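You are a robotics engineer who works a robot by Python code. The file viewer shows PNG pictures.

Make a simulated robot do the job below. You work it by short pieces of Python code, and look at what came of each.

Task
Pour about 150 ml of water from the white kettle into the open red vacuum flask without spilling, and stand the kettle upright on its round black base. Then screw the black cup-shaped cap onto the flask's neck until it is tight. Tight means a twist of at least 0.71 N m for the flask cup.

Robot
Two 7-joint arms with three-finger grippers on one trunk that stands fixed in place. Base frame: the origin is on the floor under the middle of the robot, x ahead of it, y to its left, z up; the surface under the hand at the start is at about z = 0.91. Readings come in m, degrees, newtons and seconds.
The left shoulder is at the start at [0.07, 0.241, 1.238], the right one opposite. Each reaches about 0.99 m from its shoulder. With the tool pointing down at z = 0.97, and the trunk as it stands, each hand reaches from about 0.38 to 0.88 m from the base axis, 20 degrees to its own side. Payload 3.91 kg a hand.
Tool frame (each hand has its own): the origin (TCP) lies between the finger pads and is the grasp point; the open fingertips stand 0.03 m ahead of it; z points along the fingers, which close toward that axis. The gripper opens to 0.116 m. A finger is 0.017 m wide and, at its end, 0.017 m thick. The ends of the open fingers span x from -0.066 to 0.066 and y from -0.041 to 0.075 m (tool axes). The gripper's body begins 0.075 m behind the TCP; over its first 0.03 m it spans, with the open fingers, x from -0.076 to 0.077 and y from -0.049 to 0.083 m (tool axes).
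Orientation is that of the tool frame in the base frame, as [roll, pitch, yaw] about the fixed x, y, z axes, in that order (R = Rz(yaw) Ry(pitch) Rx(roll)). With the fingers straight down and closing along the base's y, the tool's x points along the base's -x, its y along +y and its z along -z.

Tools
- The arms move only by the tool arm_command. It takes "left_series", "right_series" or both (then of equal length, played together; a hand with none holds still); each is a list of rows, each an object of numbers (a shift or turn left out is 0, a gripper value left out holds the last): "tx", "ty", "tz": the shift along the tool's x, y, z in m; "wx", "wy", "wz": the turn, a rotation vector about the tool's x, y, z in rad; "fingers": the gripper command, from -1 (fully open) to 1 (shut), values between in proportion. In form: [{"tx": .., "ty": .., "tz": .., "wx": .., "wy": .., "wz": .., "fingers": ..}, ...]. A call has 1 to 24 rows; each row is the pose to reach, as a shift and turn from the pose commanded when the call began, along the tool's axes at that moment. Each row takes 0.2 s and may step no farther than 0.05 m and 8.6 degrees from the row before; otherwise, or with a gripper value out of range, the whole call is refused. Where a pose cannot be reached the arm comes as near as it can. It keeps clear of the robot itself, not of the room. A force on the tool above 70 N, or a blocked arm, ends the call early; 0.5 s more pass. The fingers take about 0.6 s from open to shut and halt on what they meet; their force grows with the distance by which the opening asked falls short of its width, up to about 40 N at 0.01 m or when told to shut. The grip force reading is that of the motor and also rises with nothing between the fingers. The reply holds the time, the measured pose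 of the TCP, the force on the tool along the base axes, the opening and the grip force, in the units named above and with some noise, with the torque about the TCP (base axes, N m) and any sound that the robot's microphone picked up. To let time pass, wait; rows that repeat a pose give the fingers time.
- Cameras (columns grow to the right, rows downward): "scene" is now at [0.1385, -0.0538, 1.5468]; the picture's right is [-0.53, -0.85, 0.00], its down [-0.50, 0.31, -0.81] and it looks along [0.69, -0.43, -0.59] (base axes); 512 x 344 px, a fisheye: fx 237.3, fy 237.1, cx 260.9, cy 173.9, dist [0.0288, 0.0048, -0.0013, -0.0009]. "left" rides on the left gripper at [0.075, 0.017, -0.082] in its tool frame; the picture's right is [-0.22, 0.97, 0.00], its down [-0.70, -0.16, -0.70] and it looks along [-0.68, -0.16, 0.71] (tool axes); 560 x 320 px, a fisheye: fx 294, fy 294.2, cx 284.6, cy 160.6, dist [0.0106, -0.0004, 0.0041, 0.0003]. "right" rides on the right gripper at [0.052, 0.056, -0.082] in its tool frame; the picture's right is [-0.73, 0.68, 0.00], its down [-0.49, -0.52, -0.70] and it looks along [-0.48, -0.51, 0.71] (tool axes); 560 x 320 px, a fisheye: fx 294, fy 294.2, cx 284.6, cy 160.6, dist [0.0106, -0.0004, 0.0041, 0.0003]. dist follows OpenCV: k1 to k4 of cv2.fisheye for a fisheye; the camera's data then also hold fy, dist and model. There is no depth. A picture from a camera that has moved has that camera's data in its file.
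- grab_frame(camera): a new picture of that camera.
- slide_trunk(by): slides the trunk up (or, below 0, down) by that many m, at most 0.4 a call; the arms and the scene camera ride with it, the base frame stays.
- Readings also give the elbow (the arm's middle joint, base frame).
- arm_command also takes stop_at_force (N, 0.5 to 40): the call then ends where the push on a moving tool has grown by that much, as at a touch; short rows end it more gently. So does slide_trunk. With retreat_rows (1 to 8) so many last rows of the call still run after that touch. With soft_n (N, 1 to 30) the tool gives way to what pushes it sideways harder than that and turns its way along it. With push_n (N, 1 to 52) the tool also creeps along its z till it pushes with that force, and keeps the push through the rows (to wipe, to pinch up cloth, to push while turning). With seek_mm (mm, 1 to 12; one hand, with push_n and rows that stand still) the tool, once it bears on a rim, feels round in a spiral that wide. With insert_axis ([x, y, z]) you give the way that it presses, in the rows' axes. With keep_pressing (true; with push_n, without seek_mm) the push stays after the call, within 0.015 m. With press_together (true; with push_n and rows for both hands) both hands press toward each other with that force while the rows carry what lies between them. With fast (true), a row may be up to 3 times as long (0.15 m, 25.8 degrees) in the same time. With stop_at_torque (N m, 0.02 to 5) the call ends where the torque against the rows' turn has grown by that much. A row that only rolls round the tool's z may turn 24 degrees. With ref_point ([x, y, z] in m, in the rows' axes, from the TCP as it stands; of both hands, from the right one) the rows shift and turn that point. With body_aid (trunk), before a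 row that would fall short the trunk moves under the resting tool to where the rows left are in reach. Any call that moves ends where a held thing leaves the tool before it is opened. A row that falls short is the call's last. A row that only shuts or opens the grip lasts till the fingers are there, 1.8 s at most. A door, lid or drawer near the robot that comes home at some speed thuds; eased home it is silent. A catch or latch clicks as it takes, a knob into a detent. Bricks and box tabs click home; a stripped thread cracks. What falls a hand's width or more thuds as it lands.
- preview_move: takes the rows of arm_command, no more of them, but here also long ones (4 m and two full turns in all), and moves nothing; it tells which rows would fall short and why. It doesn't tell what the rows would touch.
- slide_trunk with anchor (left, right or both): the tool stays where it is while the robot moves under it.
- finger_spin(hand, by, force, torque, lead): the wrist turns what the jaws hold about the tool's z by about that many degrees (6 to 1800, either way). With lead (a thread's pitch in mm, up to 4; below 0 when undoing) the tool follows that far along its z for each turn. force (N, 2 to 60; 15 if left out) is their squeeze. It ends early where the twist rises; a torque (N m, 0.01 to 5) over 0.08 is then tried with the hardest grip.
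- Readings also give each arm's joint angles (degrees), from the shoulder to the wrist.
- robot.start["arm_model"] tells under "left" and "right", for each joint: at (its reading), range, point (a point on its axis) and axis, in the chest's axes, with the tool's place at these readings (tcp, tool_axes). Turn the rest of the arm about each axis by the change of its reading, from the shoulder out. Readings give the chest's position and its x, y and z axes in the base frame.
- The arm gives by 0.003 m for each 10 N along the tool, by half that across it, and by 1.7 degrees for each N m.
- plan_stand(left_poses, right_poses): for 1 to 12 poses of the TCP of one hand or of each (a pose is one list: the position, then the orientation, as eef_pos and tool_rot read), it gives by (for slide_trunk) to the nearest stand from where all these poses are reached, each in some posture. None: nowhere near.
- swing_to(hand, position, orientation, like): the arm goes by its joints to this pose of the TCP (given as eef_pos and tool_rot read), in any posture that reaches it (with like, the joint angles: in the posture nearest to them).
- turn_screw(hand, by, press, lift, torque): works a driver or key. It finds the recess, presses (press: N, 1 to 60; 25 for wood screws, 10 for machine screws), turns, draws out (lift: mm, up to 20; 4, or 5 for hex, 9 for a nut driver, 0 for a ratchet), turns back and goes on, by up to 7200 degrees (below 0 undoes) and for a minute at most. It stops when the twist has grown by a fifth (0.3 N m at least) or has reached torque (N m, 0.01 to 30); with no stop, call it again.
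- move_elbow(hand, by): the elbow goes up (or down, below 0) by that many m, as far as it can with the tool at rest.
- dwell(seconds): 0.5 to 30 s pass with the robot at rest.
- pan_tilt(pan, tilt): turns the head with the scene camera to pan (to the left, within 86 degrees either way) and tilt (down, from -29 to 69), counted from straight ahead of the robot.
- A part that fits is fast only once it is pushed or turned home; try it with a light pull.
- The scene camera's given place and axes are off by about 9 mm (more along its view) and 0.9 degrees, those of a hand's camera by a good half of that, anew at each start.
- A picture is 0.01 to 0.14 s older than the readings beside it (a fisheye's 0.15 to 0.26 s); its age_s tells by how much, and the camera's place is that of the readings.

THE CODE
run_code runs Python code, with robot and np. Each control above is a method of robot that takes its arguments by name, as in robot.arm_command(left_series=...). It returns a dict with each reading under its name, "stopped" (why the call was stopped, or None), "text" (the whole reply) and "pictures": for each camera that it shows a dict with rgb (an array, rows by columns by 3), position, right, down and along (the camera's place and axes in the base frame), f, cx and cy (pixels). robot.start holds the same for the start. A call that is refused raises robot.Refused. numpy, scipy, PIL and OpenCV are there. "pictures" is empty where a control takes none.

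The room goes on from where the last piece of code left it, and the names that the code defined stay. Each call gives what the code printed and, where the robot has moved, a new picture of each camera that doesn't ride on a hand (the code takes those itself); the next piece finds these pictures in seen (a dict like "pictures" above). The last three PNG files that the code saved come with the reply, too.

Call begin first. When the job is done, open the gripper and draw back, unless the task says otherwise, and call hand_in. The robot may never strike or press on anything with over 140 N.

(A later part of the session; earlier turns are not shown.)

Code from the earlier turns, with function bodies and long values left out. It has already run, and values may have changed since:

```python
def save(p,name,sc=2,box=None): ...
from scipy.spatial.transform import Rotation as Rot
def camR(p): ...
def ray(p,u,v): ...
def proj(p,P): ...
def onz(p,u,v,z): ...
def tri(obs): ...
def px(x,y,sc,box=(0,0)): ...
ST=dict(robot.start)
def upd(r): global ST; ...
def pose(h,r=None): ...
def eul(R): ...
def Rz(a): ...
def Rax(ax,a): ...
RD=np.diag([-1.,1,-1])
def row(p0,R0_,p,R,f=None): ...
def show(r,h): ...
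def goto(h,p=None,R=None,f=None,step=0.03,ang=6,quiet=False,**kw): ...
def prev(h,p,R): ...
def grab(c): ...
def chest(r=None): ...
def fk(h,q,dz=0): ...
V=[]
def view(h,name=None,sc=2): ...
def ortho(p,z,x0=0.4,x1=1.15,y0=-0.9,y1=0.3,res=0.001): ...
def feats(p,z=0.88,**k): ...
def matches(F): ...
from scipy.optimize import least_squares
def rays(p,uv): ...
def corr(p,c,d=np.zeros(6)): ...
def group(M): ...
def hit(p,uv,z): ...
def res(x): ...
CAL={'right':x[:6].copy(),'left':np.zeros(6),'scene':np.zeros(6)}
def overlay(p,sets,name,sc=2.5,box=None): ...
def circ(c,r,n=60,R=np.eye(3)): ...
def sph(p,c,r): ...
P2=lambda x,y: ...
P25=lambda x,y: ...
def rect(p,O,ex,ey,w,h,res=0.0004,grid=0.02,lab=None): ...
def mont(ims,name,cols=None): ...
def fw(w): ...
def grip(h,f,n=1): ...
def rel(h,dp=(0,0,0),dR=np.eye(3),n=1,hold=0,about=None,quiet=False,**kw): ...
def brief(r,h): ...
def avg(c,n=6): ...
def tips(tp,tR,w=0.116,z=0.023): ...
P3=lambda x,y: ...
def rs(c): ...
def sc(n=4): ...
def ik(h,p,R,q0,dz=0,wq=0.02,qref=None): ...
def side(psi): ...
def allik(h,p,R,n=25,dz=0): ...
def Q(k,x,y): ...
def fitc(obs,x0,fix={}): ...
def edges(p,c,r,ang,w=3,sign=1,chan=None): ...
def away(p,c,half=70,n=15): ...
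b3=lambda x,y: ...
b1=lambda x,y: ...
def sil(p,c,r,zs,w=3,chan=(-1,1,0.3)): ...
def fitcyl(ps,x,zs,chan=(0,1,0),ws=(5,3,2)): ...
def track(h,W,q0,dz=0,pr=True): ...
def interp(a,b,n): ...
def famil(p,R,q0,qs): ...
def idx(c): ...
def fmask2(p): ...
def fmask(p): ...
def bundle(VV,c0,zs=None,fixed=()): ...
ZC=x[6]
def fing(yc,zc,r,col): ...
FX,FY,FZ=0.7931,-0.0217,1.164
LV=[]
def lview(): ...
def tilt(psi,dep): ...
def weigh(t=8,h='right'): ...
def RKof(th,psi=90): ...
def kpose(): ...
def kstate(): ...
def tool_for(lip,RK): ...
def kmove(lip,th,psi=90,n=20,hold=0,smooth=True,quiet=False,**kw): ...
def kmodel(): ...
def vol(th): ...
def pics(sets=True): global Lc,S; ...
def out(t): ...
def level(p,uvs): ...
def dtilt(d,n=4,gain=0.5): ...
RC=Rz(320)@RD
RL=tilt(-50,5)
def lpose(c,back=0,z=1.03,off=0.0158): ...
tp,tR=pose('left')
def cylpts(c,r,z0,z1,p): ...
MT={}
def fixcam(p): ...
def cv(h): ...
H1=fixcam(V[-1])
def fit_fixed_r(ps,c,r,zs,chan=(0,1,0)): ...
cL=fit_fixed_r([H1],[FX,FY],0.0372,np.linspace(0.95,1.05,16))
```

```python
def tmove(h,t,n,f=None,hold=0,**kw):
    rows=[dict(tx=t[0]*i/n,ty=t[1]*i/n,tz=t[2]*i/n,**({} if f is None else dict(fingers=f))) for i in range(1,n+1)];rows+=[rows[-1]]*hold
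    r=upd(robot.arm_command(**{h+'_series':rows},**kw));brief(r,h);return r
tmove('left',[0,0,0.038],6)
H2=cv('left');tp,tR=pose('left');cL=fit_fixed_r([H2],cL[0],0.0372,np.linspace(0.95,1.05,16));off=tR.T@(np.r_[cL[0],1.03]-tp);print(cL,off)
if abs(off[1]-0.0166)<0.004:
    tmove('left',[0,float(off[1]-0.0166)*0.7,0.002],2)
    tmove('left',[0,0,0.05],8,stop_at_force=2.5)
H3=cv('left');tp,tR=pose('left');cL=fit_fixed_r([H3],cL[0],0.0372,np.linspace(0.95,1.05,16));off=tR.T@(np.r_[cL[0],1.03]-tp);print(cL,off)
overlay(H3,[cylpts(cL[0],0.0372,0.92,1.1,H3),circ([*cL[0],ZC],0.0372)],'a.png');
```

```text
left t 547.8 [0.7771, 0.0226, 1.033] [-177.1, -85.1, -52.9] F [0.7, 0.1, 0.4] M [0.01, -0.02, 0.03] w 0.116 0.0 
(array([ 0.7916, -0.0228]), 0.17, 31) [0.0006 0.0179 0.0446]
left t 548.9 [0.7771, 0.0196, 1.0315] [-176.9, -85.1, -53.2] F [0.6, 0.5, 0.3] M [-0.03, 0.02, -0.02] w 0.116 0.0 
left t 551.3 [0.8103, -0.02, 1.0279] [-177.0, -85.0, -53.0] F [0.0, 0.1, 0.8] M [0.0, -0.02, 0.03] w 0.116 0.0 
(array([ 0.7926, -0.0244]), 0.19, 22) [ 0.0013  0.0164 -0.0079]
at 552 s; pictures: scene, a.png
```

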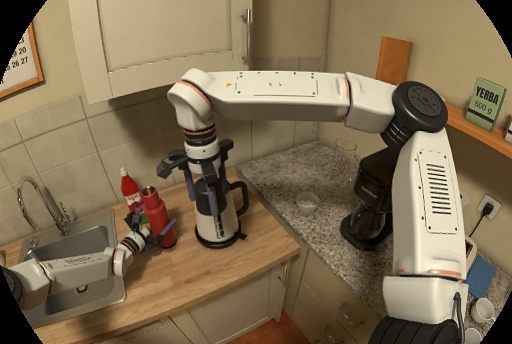

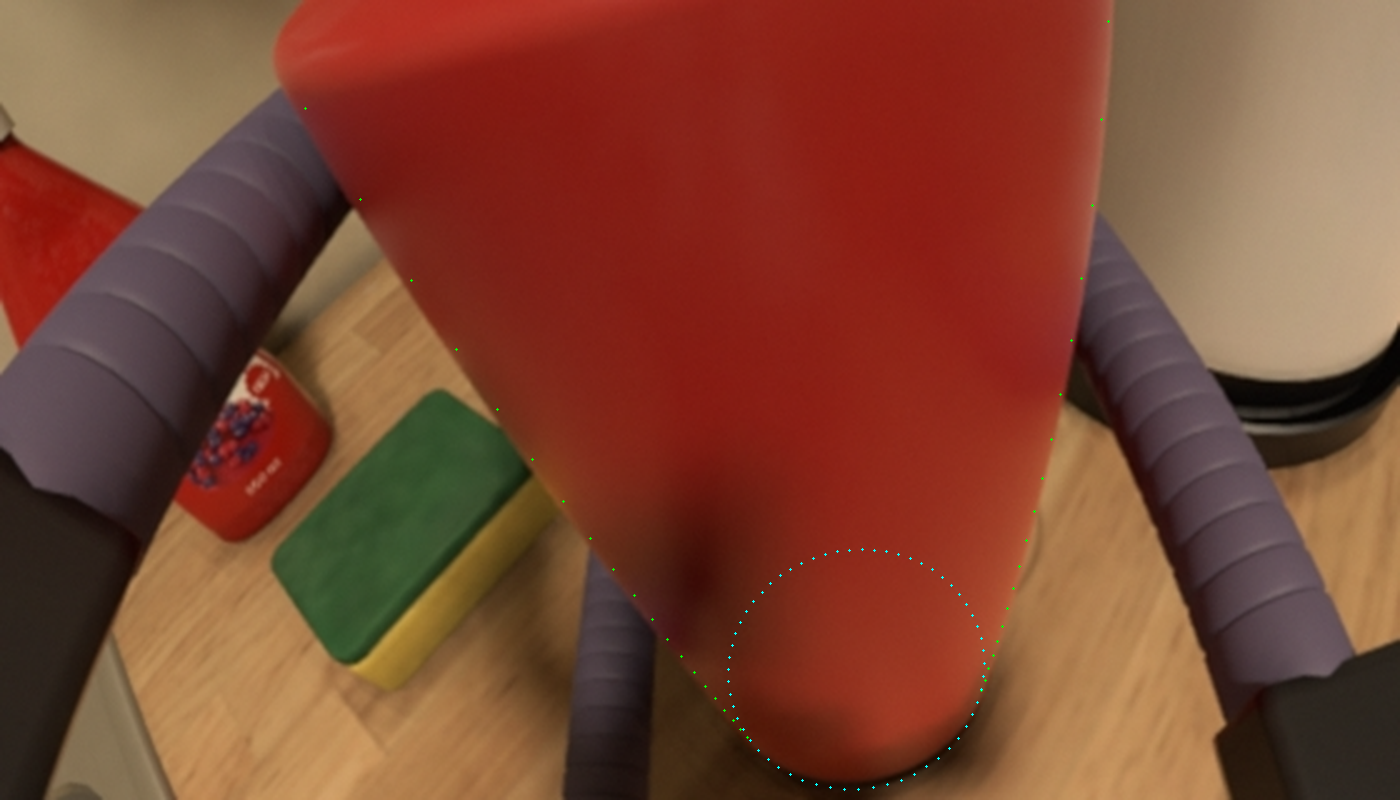

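```python
tmove('left',[0,0.001,0],2,f=fw(0.109))
grip('left',fw(0.102));grip('left',1);print(weigh(1.5,'left'));brief(ST,'left')
TL=pose('left');H4=cv('left');cL=fit_fixed_r([H4],cL[0],0.0372,np.linspace(0.95,1.05,16));print(cL)
FtL=TL[1].T@(np.r_[cL[0],ZC]-TL[0]);FRtL=TL[1].T
rel('left',[0,0,0.012],n=4);print(weigh(5,'left'));brief(ST,'left')
rel('left',[-0.068,0.002,0],n=12,hold=2)
def fpose(): p,R=pose('left');return p+R@FtL,(R@FRtL)[:,2]
print(fpose())
r=rel('left',[0,0,-0.02],n=14,stop_at_force=4);print(fpose());print(weigh(2,'left'));brief(ST,'left')
```

```text
left t 552.9 [0.8099, -0.0202, 1.0275] [-177.4, -84.8, -52.7] F [0.5, 0.0, -0.7] M [-0.02, 0.0, -0.03] w 0.1086 0.1 
left t 553.5 pos [0.8084, -0.0195, 1.0284] rot [-177.1, -84.9, -52.9] F [-1.2, -0.3, -0.4] M [0.02, -0.01, 0.0] w 0.1026 1.5 q [94.8, 18.7, 41.7, 73.9, 114.6, -44.1, 17.6] elb [0.4281, 0.3391, 1.3052]  
  >> left joints allow a turn about the tool's z of: [220.0, -160.0]
left t 554.7 pos [0.8085, -0.02, 1.0286] rot [-174.2, -84.8, -55.8] F [-0.7, 1.0, -0.6] M [0.11, 0.05, -0.01] w 0.1017 39.4 q [94.8, 18.6, 41.7, 73.9, 114.6, -44.0, 17.3] elb [0.4281, 0.3391, 1.3052]  
  >> left joints allow a turn about the tool's z of: [220.0, -160.0]
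[-0.56  0.54  0.01]
left t 556.2 [0.8096, -0.0198, 1.0274] [-174.3, -84.9, -55.9] F [-0.56, 0.54, 0.01] M [0.16, 0.08, -0.02] w 0.1017 39.7 
(array([ 0.7916, -0.0252]), 0.14, 20)
left t 557.9 [0.8095, -0.0203, 1.0395] [-173.0, -85.1, -57.1] F [-0.3, 0.4, -5.6] M [0.03, -0.1, -0.01] w 0.1017 39.6 
[ 0.   -0.07 -4.94]
left t 562.9 [0.8097, -0.0206, 1.0397] [-177.1, -84.9, -53.0] F [0.0, -0.07, -4.94] M [0.03, -0.06, -0.03] w 0.1017 39.0 
left t 565.8 [0.7409, -0.0179, 1.0422] [-177.0, -84.9, -53.0] F [0.06, -0.28, -4.25] M [0.03, -0.08, 0.0] w 0.1017 39.6 
(array([ 0.7225, -0.0237,  0.9245]), array([0.0034, 0.0024, 1.    ]))
left t 568.8 [0.7411, -0.0182, 1.0273] [-175.4, -84.9, -54.7] F [0.9, -0.2, -2.7] M [0.11, -0.15, 0.0] w 0.1017 39.8 stopped in row 12 (left hand): the force on the tool changed by as much as was asked; the commanded pose now lies on the row's line, as far along as the tool got
  >> stopped in row 12 (left hand): the force on the tool changed by as much as was asked; the commanded pose now lies on the row's line, as far along as the tool got
(array([ 0.723 , -0.0238,  0.9095]), array([0.0014, 0.001 , 1.    ]))
[ 0.59  0.11 -2.88]
left t 570.8 [0.7409, -0.0182, 1.0273] [-176.0, -84.8, -54.2] F [0.59, 0.11, -2.88] M [0.1, -0.08, -0.04] w 0.1017 39.4
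at 571 s; pictures: scene
```

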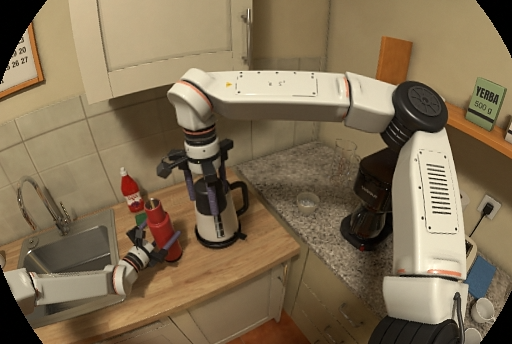

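```python
rel('left',[0,0,-0.001],n=2,hold=6)
fc=np.array([0.7245,-0.0205])
goto('right',[0.58,-0.03,1.26],RC,quiet=True);J1=cv('right')
goto('right',[0.64,-0.14,1.27],Rz(380)@RD);J2=cv('right')
goto('right',[0.64,-0.13,1.27],Rz(220+0)@RD) if False else None
mont([overlay(p,[circ([*fc,FZ],0.024),cylpts(fc,0.0268,1.11,1.16,p)],None,2) for p in (J1,J2)],'a.png',1)
```

```text
left t 572.4 [0.7412, -0.0182, 1.0273] [-176.8, -84.9, -53.1] F [-0.72, -0.39, -0.04] M [0.11, -0.01, -0.01] w 0.1017 39.2 
right t 577.1 pos [0.6269, -0.1183, 1.2683] rot [-179.9, 0.2, -172.4] F [0.5, -0.1, 0.1] M [0.01, -0.01, 0.01] w 0.0733 37.9 q [127.4, 29.4, 64.8, 87.0, 88.2, 105.9, -171.4] elb [0.3448, -0.3971, 1.4919]  
  >> right hand out of reach, approached as far as the arm can: row 9 (row 9: joint 7 at its end (1 is at the shoulder); short by 0.012 m and 6.0 degrees)
  >> right joints allow a turn about the tool's z of: [340.0, 0.0]
at 578 s; pictures: scene, a.png
```

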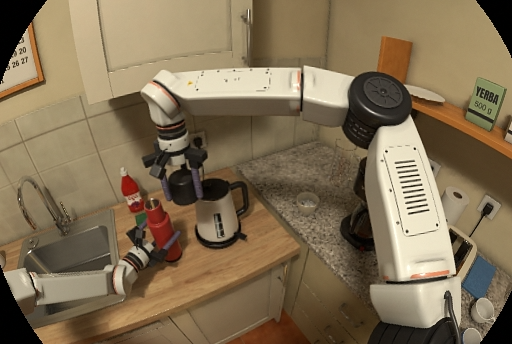

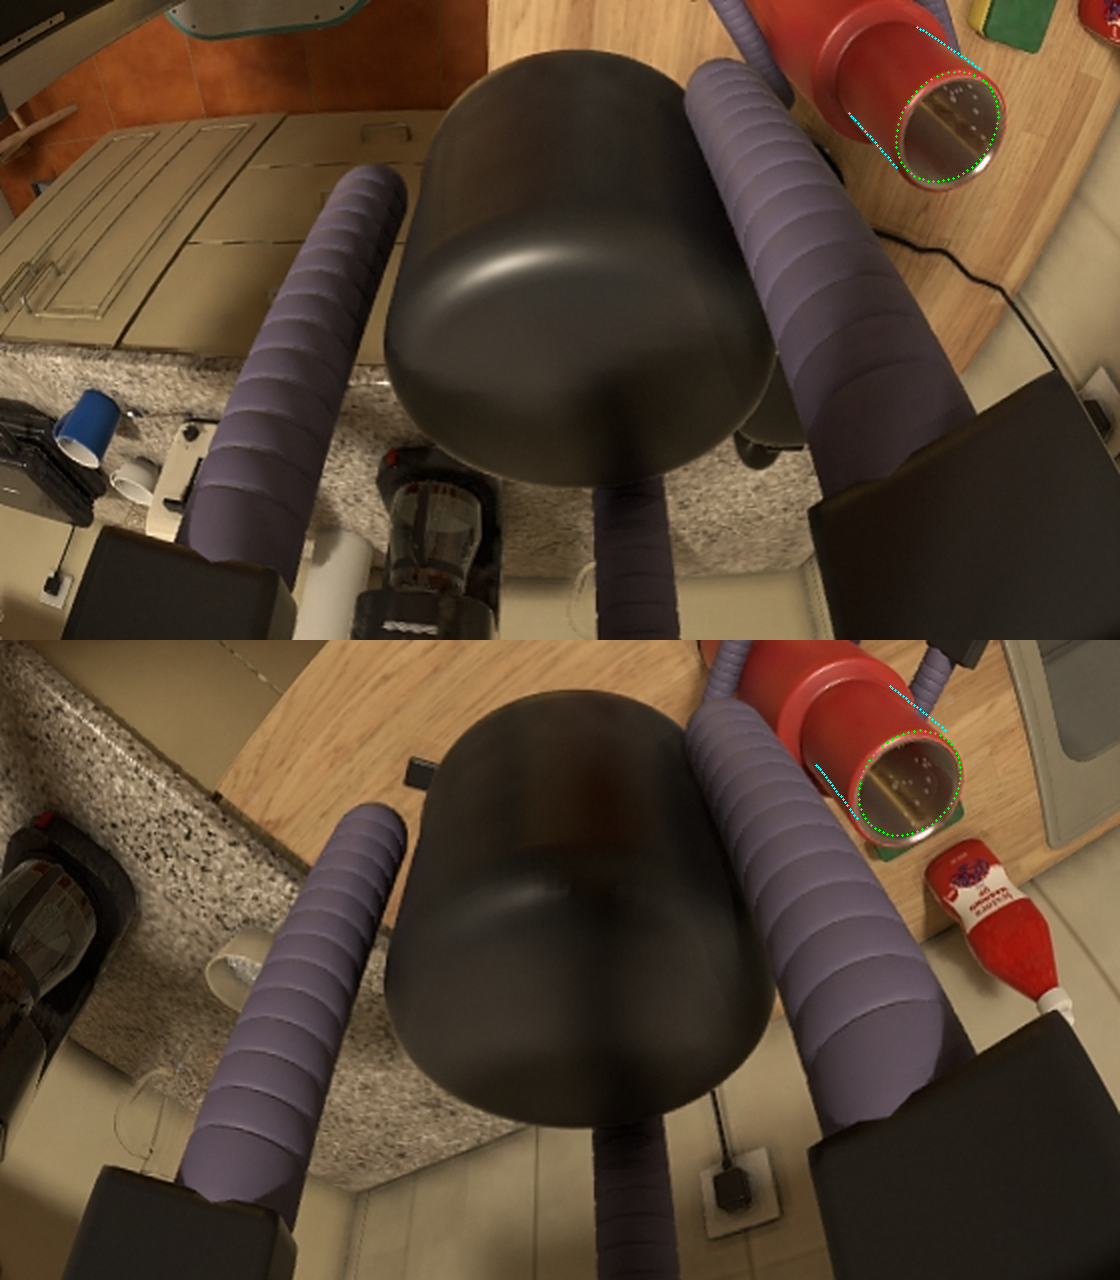

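```python
m=np.array([*fc,FZ,0.024])
for w in (4,2.5):
    ob=[(p,edges(p,m[:3],m[3],np.arange(0,360,10),w,1,(1,-1,0))) for p in (dict(J1,cam='x'),dict(J2,cam='x'))];m,e=fitc(ob,m);print(m,e,[len(o[1]) for o in ob])
for o in ob: print(fitc([o],m,{2:FZ}))
fc=m[:2].copy()
RS=Rz(345)@RD
track('right',[([*fc,1.225],RS),([*fc,1.15],RS)],ST['right_joint angles'])
goto('right',[0.68,-0.05,1.24],RS,quiet=True)
goto('right',[*fc,1.216],RS,step=0.015)
S=sc();tp,tR=pose('right')
overlay(S,[circ([*fc,FZ],0.0268,30),circ(tp+tR@[0,0,0.0405],0.037,30)],'s.png',8,(110,140,220,250));J3=cv('right');overlay(J3,[circ([*fc,1.106],0.0372)],'a.png');
```

```text
[ 0.7276 -0.0227  1.1633  0.0246] 0.39 [36, 32]
[ 0.7276 -0.0227  1.1633  0.0246] 0.37 [36, 35]
(array([ 0.7274, -0.0224,  1.164 ,  0.0246]), np.float64(0.18))
(array([ 0.7266, -0.0229,  1.164 ,  0.0245]), np.float64(0.27))
[ 0.728 -0.023  1.225] [ 115.    7.   64.   54.   89.  107. -159.] elb [ 0.41 -0.26  1.44] err 0.0
[ 0.728 -0.023  1.15 ] [ 110.    9.   65.   58.   88.   99. -152.] elb [ 0.42 -0.27  1.41] err 0.0
right t 580.3 pos [0.7255, -0.0219, 1.2191] rot [179.8, 0.1, 165.2] F [0.1, 0.3, -0.8] M [0.0, -0.01, -0.03] w 0.0733 38.0 q [115.4, 8.3, 64.8, 56.9, 89.0, 105.4, -156.4] elb [0.4116, -0.2663, 1.4497]  
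  >> right joints allow a turn about the tool's z of: [330.0, -10.0]
at 581 s; pictures: scene, s.png, a.png
```

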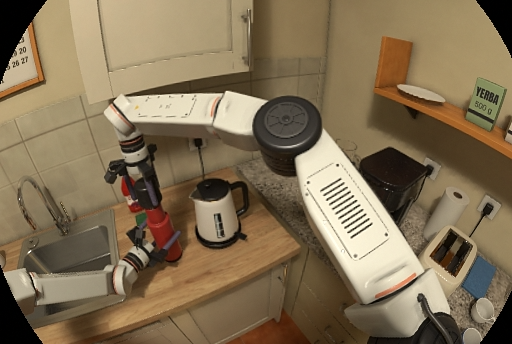

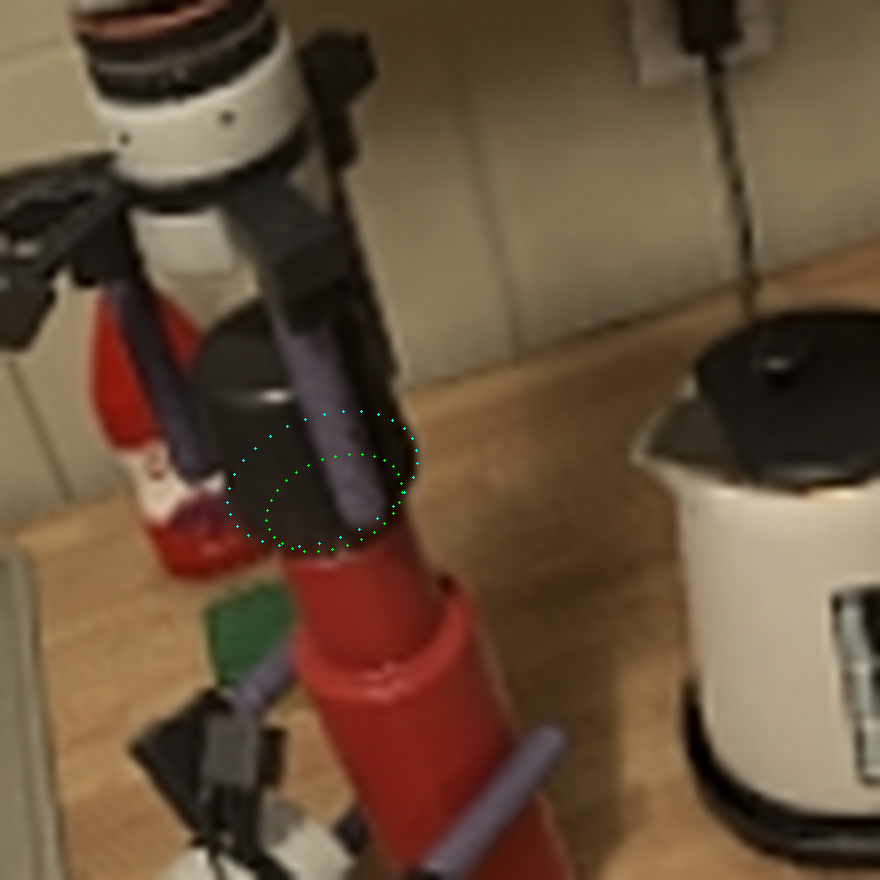

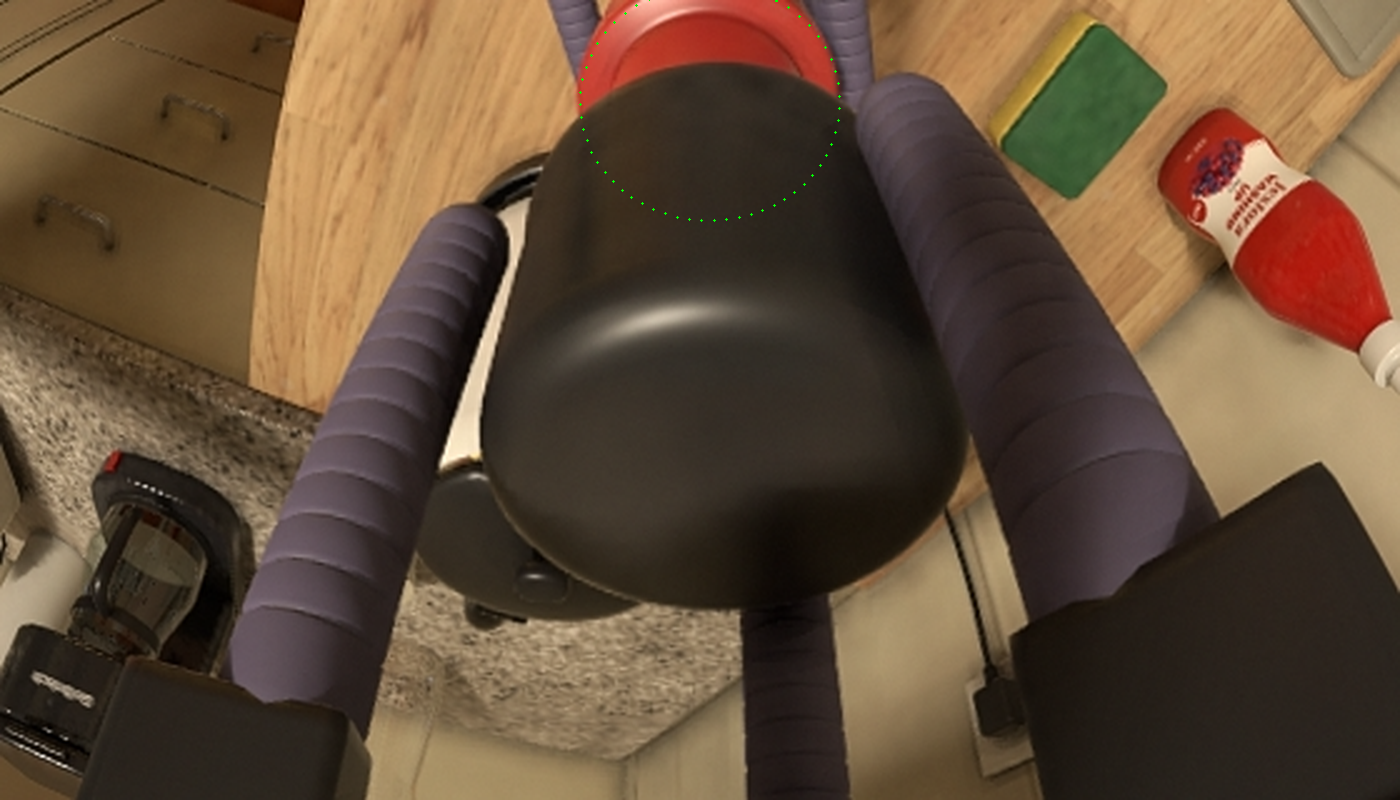

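```python
goto('right',[0.727,-0.0226,1.210],RS,step=0.003)
r=rel('right',[0,0,-0.068],n=20,stop_at_force=3)
print(weigh(1.5),ST['left_mean force']);brief(ST,'right');brief(ST,'left');print('rim z',pose('right')[0][2]-0.0405)
S=sc();save(S,'s.png',8,(110,140,220,250));save(cv('right'),'a.png');save(grab('left'),'b.png')
```

```text
right t 581.9 pos [0.729, -0.022, 1.209] rot [179.8, -0.1, 165.0] F [0.5, -1.5, 0.8] M [0.02, 0.0, 0.0] w 0.0733 38.2 q [114.6, 8.4, 64.8, 56.9, 88.9, 104.7, -155.5] elb [0.4129, -0.264, 1.4418]  
  >> right joints allow a turn about the tool's z of: [330.0, -10.0]
right t 583.2 [0.7284, -0.0229, 1.2033] [179.9, -0.1, 165.0] F [-0.3, -0.1, 0.8] M [0.0, 0.0, -0.01] w 0.0733 37.9 stopped in row 4 (right hand): the force on the tool changed by as much as was asked; the commanded pose now lies on the row's line, as far along as the tool got
  >> stopped in row 4 (right hand): the force on the tool changed by as much as was asked; the commanded pose now lies on the row's line, as far along as the tool got
[0.   0.39 0.36] [-0.05, -0.82, -2.87]
right t 584.7 [0.7285, -0.023, 1.2033] [179.8, -0.1, 165.0] F [0.0, 0.39, 0.36] M [0.0, 0.02, 0.0] w 0.0733 38.2 
left t 584.7 [0.7402, -0.0179, 1.0288] [-176.5, -84.9, -53.6] F [-0.05, -0.82, -2.87] M [0.09, -0.1, 0.01] w 0.1017 39.6 
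rim z 1.1628
at 585 s; pictures: scene, s.png, a.png, b.png
```

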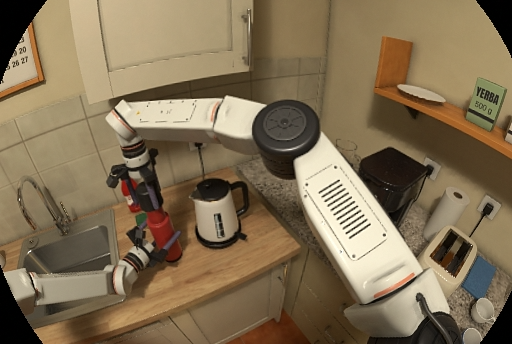

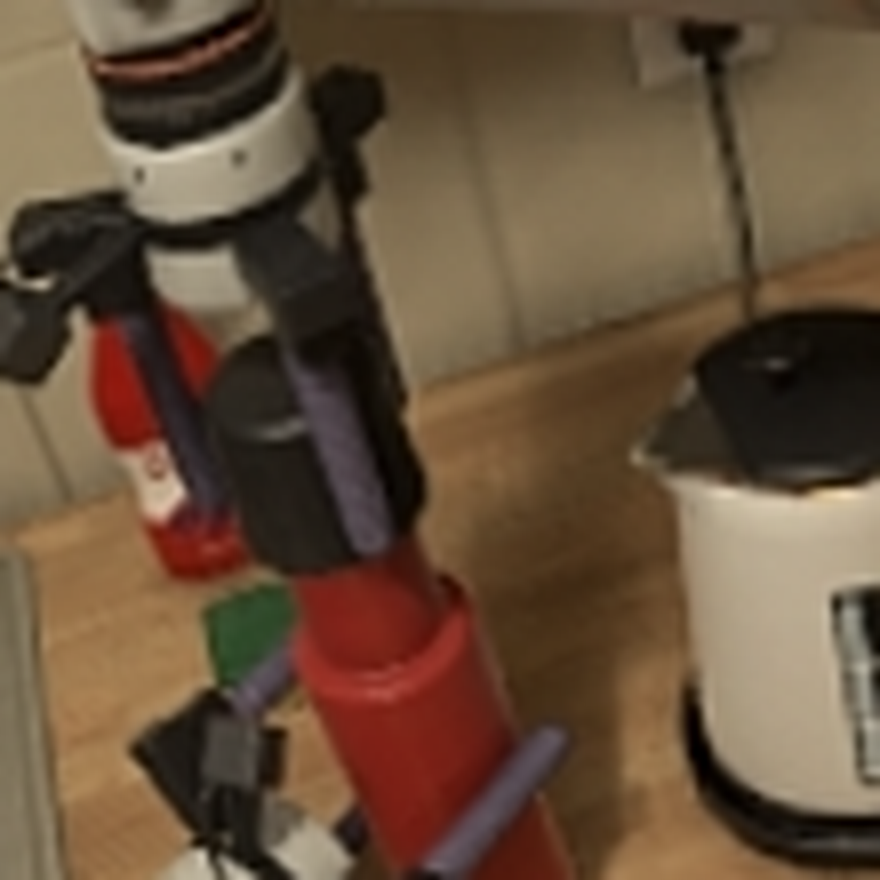

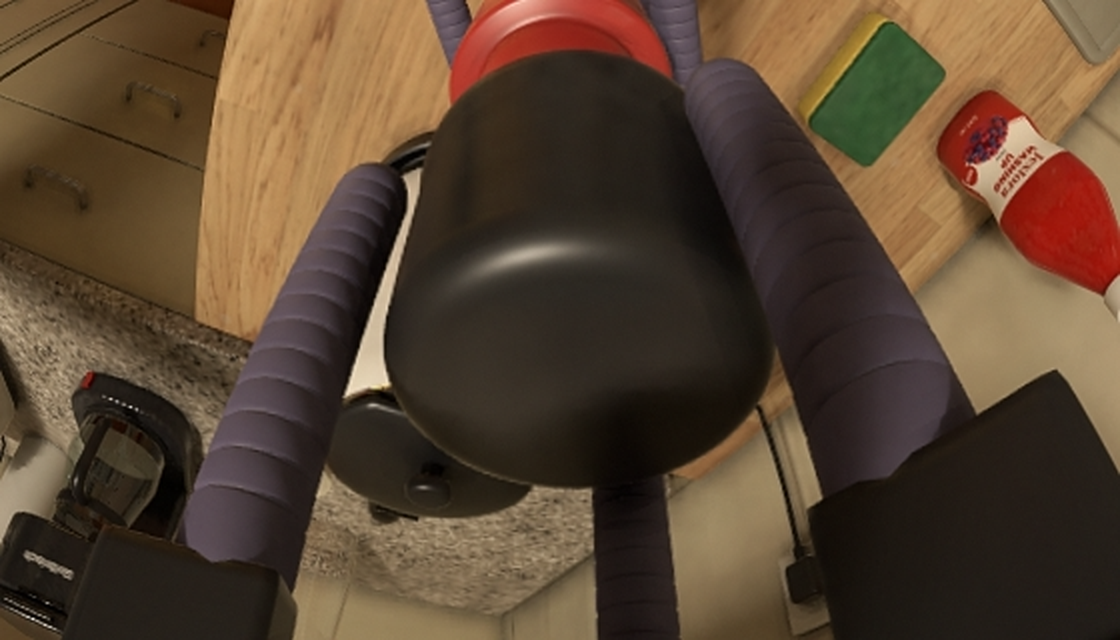

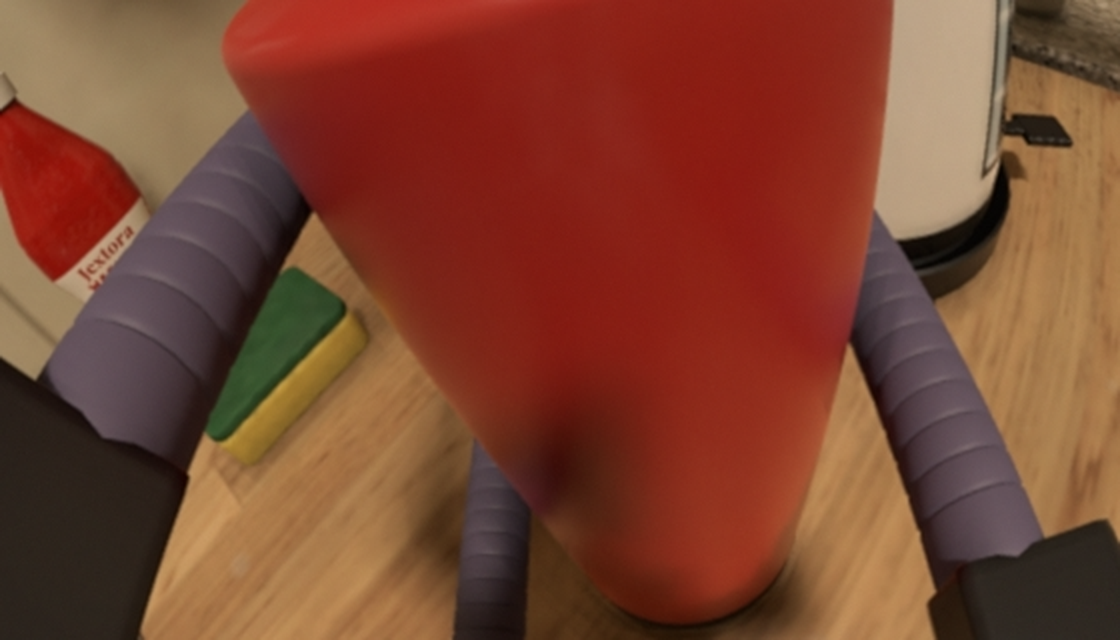

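```python
J4=dict(fixcam([v for v in V if v['cam']=='right'][-1]),cam='x');tp,tR=pose('right')
near=lambda p,c,h,n=21:away(p,c,h,n)+180
def fit1(p,c,z,r,half,sign,chan,fixr=True):
    m=np.array([*c,z,r])
    for w in (5,3,2):
        uv=edges(p,m[:3],m[3],near(p,m[:3],half),w,sign,chan);m,e=fitc([(p,uv)],m,{2:z,3:r} if fixr else {2:z})
    return m,e,len(uv)
capm=fit1(J4,tp[:2],tp[2]-0.0405,0.0375,60,1,(1,0,0));print('cap rim',capm,tp)
foot=fit1(J4,fc,1.1058,0.0275,70,1,(1,1,1));print('neck foot',foot)
print('body',fit_fixed_r([J4],fc,0.0372,np.linspace(1.08,1.10,6)))
overlay(J4,[circ(capm[0][:3],capm[0][3]),circ(foot[0][:3],foot[0][3]),circ([*fc,1.1],0.0372)],'a.png',7,(195,0,375,110));
```

```text
cap rim (array([ 0.7307, -0.0235,  1.1628,  0.0375]), np.float64(0.44), 19) [ 0.7285 -0.0231  1.2033]
neck foot (array([ 0.726 , -0.0225,  1.1058,  0.0275]), np.float64(0.52), 21)
body (array([ 0.7269, -0.0206]), 0.1, 10)
at 585 s; pictures: a.png
```

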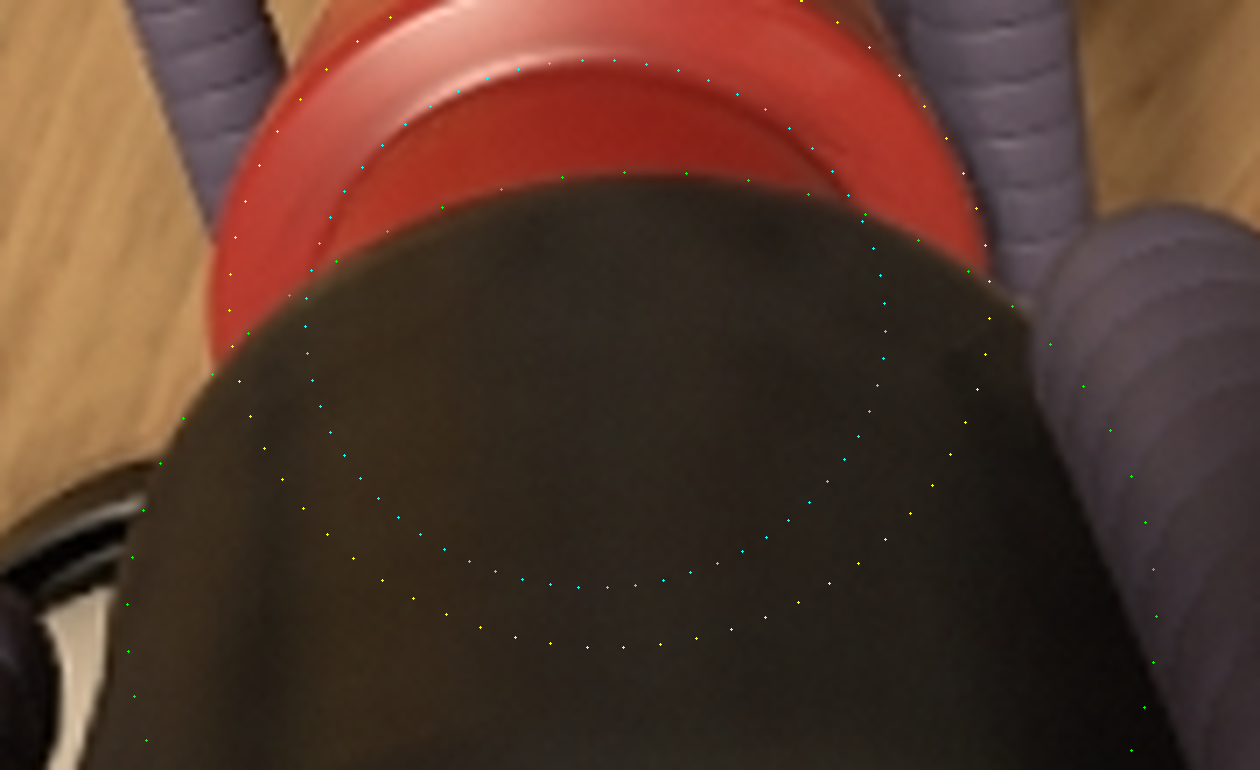

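```python
rel('right',[-0.0005,0,0.003],n=2)
tgt=np.array([0.7256,-0.0223]);p,R=pose('right')
rel('right',[*(tgt-p[:2]),0],n=2,hold=2)
r=rel('right',[0,0,-0.064],n=20,stop_at_force=3)
print(weigh(1.5),ST['left_mean force']);brief(ST,'right');brief(ST,'left');print('rim z',pose('right')[0][2]-0.0405)
S=sc();save(S,'s.png',8,(110,140,220,250));save(cv('right'),'a.png')
```

```text
right t 586.6 [0.7266, -0.024, 1.2064] [179.8, 0.0, 164.8] F [-0.3, -0.5, -0.1] M [-0.02, -0.02, 0.01] w 0.0733 38.2 
right t 587.5 [0.7266, -0.0208, 1.2068] [179.9, 0.0, 164.8] F [0.24, 0.15, -0.3] M [-0.02, 0.01, 0.0] w 0.0733 38.4 
right t 591.6 [0.726, -0.0221, 1.1524] [180.0, -0.1, 164.7] F [-1.3, -1.2, 0.8] M [-0.12, 0.04, -0.03] w 0.0731 37.2 stopped in row 18 (right hand): the force on the tool changed by as much as was asked; the commanded pose now lies on the row's line, as far along as the tool got
  >> stopped in row 18 (right hand): the force on the tool changed by as much as was asked; the commanded pose now lies on the row's line, as far along as the tool got
[-0.71 -0.66  0.71] [0.54, 0.29, -3.96]
right t 593.1 [0.7261, -0.0221, 1.1524] [-180.0, -0.1, 164.8] F [-0.71, -0.66, 0.71] M [-0.04, 0.03, 0.0] w 0.0731 37.5 
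left t 593.1 [0.7423, -0.0185, 1.0282] [-177.5, -84.7, -52.7] F [0.54, 0.29, -3.96] M [-0.02, -0.01, -0.01] w 0.1017 39.7 
rim z 1.1119
at 594 s; pictures: scene, s.png, a.png
```

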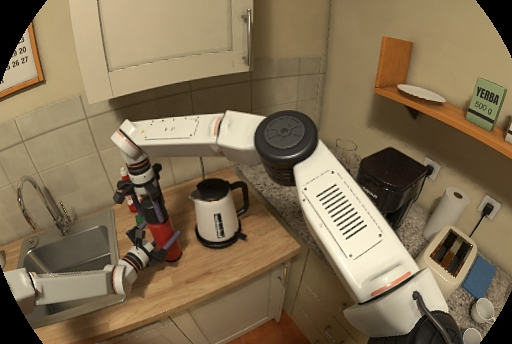

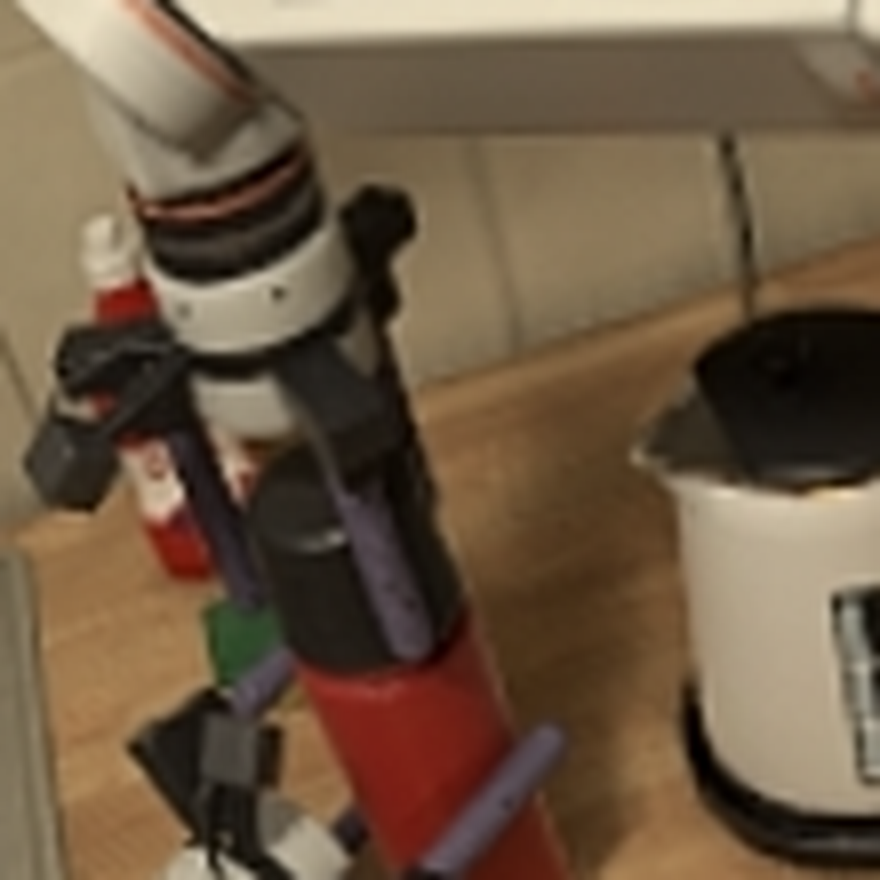

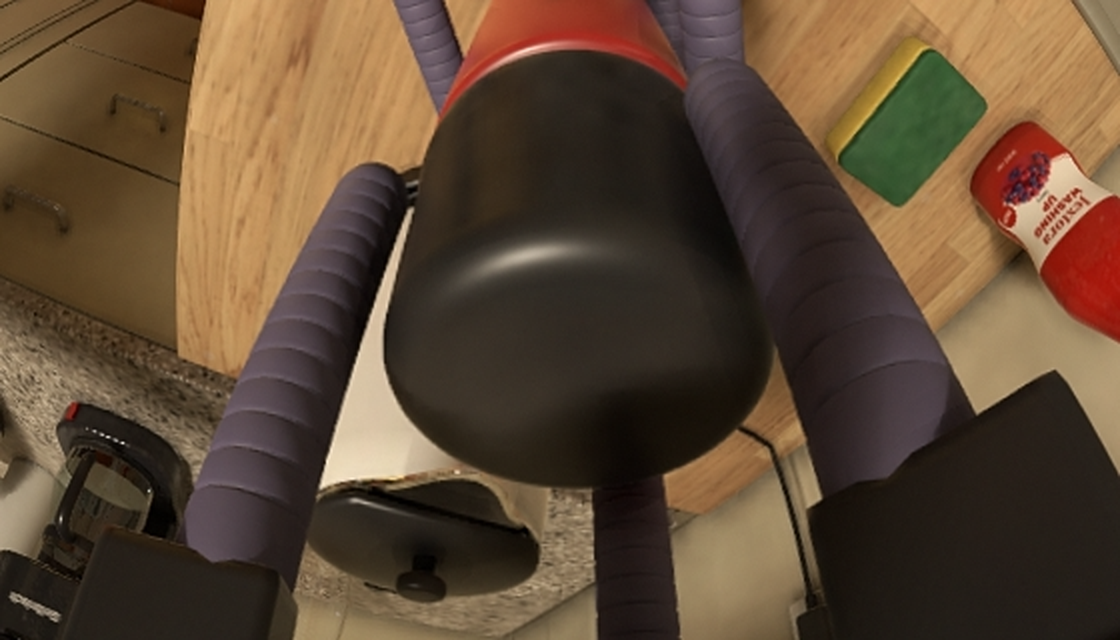

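```python
def mom(n=8):
    a=[]
    for i in range(n):
        r=upd(robot.dwell(seconds=0.5));a.append(np.r_[r['right_moment'],r['left_moment'],r['right_mean force'],r['left_mean force']])
    a=np.mean(a,0);print('  Mr',a[:3].round(2),'Ml',a[3:6].round(2),'Fr',a[6:9].round(1),'Fl',a[9:].round(1),'z',r['right_eef_pos'],r['right_tool_rot'],'q7',r['right_joint angles'][6],'w',r['right_grip_width'],r['left_tool_rot']);return a
def turn(deg,step,**kw):
    n=int(round(abs(deg)/step));r=upd(robot.arm_command(right_series=[dict(wz=float(np.radians(deg*i/n))) for i in range(1,n+1)],**kw));brief(r,'right');return r
rel('left',[0,0,-0.001],n=2,hold=3)
r=upd(robot.arm_command(right_series=[dict(tz=0.0)]*8,push_n=5));brief(r,'right');mom(3)
for k in range(2):
    r=turn(60,5,push_n=5,stop_at_torque=0.4);mom(3)
    if r['stopped']: break
save(cv('right'),'a.png');save(grab('left'),'b.png')
```

```text
left t 594.7 [0.7423, -0.0185, 1.0281] [-176.8, -84.8, -53.5] F [0.01, 0.12, -1.49] M [0.08, -0.03, 0.05] w 0.1017 39.5 
right t 596.5 [0.7257, -0.022, 1.1523] [179.9, -0.1, 164.6] F [-1.23, -0.69, 4.35] M [-0.07, -0.01, 0.02] w 0.0731 37.5 
  Mr [-0.09  0.04 -0.01] Ml [ 0.04 -0.11 -0.02] Fr [-1.  -0.9  4. ] Fl [0.8 0.1 0.1] z [0.7258, -0.0219, 1.1523] [179.9, -0.1, 164.6] q7 -150.7 w 0.0731 [-176.6, -84.9, -53.6]
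right t 600.9 [0.7269, -0.0225, 1.1526] [180.0, 0.0, 105.0] F [0.3, 1.3, 3.3] M [-0.16, -0.24, 0.08] w 0.0731 37.7 
  Mr [-0.16 -0.22  0.1 ] Ml [ 0.15 -0.12 -0.05] Fr [0.1 1.2 3.2] Fl [ 0.5 -1.4  0.4] z [0.7269, -0.0225, 1.1526] [180.0, 0.0, 105.0] q7 -90.9 w 0.0731 [-175.3, -84.7, -55.0]
right t 605.3 [0.7268, -0.0228, 1.1523] [179.8, -0.1, 45.3] F [2.8, 0.8, 4.4] M [-0.32, -0.14, 0.08] w 0.0731 37.2 
  Mr [-0.18 -0.15  0.07] Ml [ 0.12 -0.16 -0.05] Fr [2.7 1.5 3.2] Fl [-1.7 -1.6  0.5] z [0.7272, -0.0224, 1.1522] [179.9, 0.0, 44.9] q7 -30.9 w 0.0731 [-174.1, -84.9, -56.1]
at 607 s; pictures: scene, a.png, b.png
```

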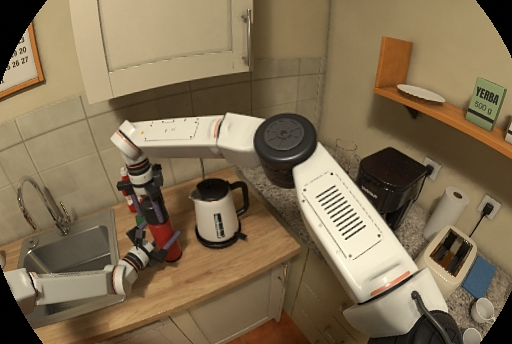

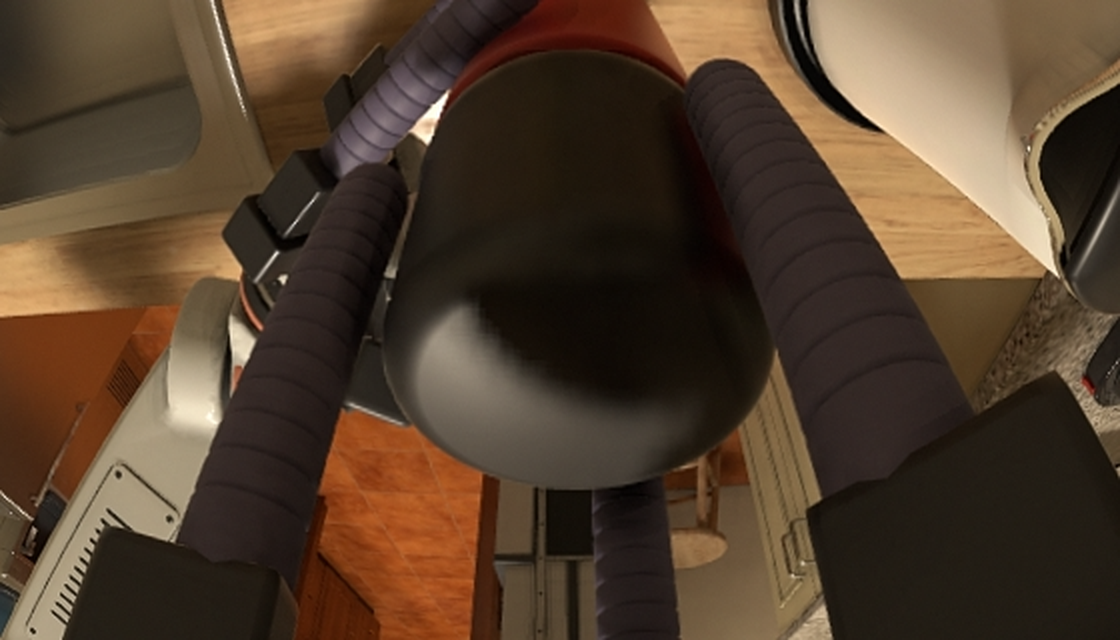

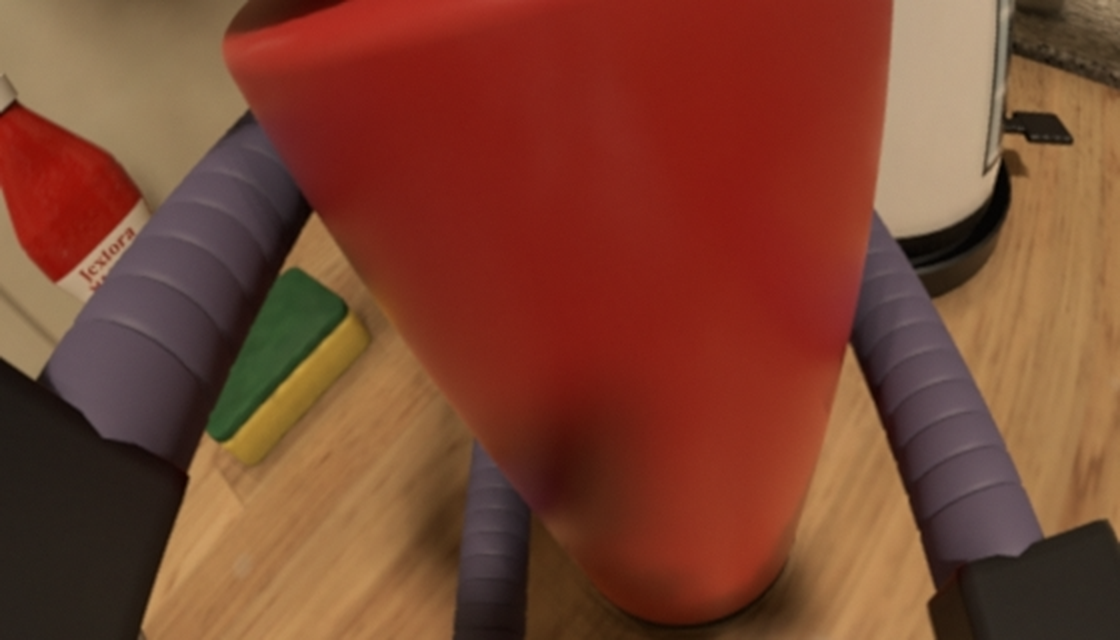

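```python
for k in range(3):
    r=turn(60,4,push_n=6,stop_at_torque=0.4);a=mom(3)
    if r['stopped']: break
save(cv('right'),'a.png');save(grab('left'),'b.png')
```

```text
right t 610.9 [0.727, -0.0218, 1.1499] [179.8, 0.0, -14.9] F [3.3, -0.9, 5.0] M [-0.08, 0.07, 0.05] w 0.0731 36.8 
  Mr [-0.12  0.07  0.05] Ml [ 0.09 -0.23 -0.04] Fr [ 3.3 -0.8  5.6] Fl [-2.1 -0.4  0.1] z [0.7269, -0.022, 1.1499] [179.8, 0.1, -15.1] q7 28.8 w 0.0731 [-174.3, -84.8, -56.1]
right t 615.9 [0.7271, -0.0232, 1.1503] [179.8, 0.0, -75.2] F [1.3, -1.6, 5.7] M [-0.12, 0.09, 0.05] w 0.0731 36.9 
  Mr [-0.05  0.08  0.05] Ml [ 0.06 -0.18 -0.08] Fr [ 0.4 -2.1  5.4] Fl [-0.5  1.5 -0.4] z [0.727, -0.0233, 1.1503] [179.9, 0.0, -75.2] q7 88.8 w 0.0731 [-175.5, -84.9, -54.8]
right t 620.9 [0.7263, -0.0231, 1.1491] [179.9, -0.2, -135.0] F [-1.7, -2.5, 7.1] M [-0.04, 0.14, 0.06] w 0.0731 36.4 
  Mr [-0.05  0.09  0.08] Ml [ 0.03 -0.09 -0.09] Fr [-1.9 -2.1  6.2] Fl [ 1.6  1.8 -0.5] z [0.7262, -0.0233, 1.1491] [179.9, -0.1, -135.0] q7 148.4 w 0.0731 [-177.4, -84.9, -53.1]
at 623 s; pictures: scene, a.png, b.png
```

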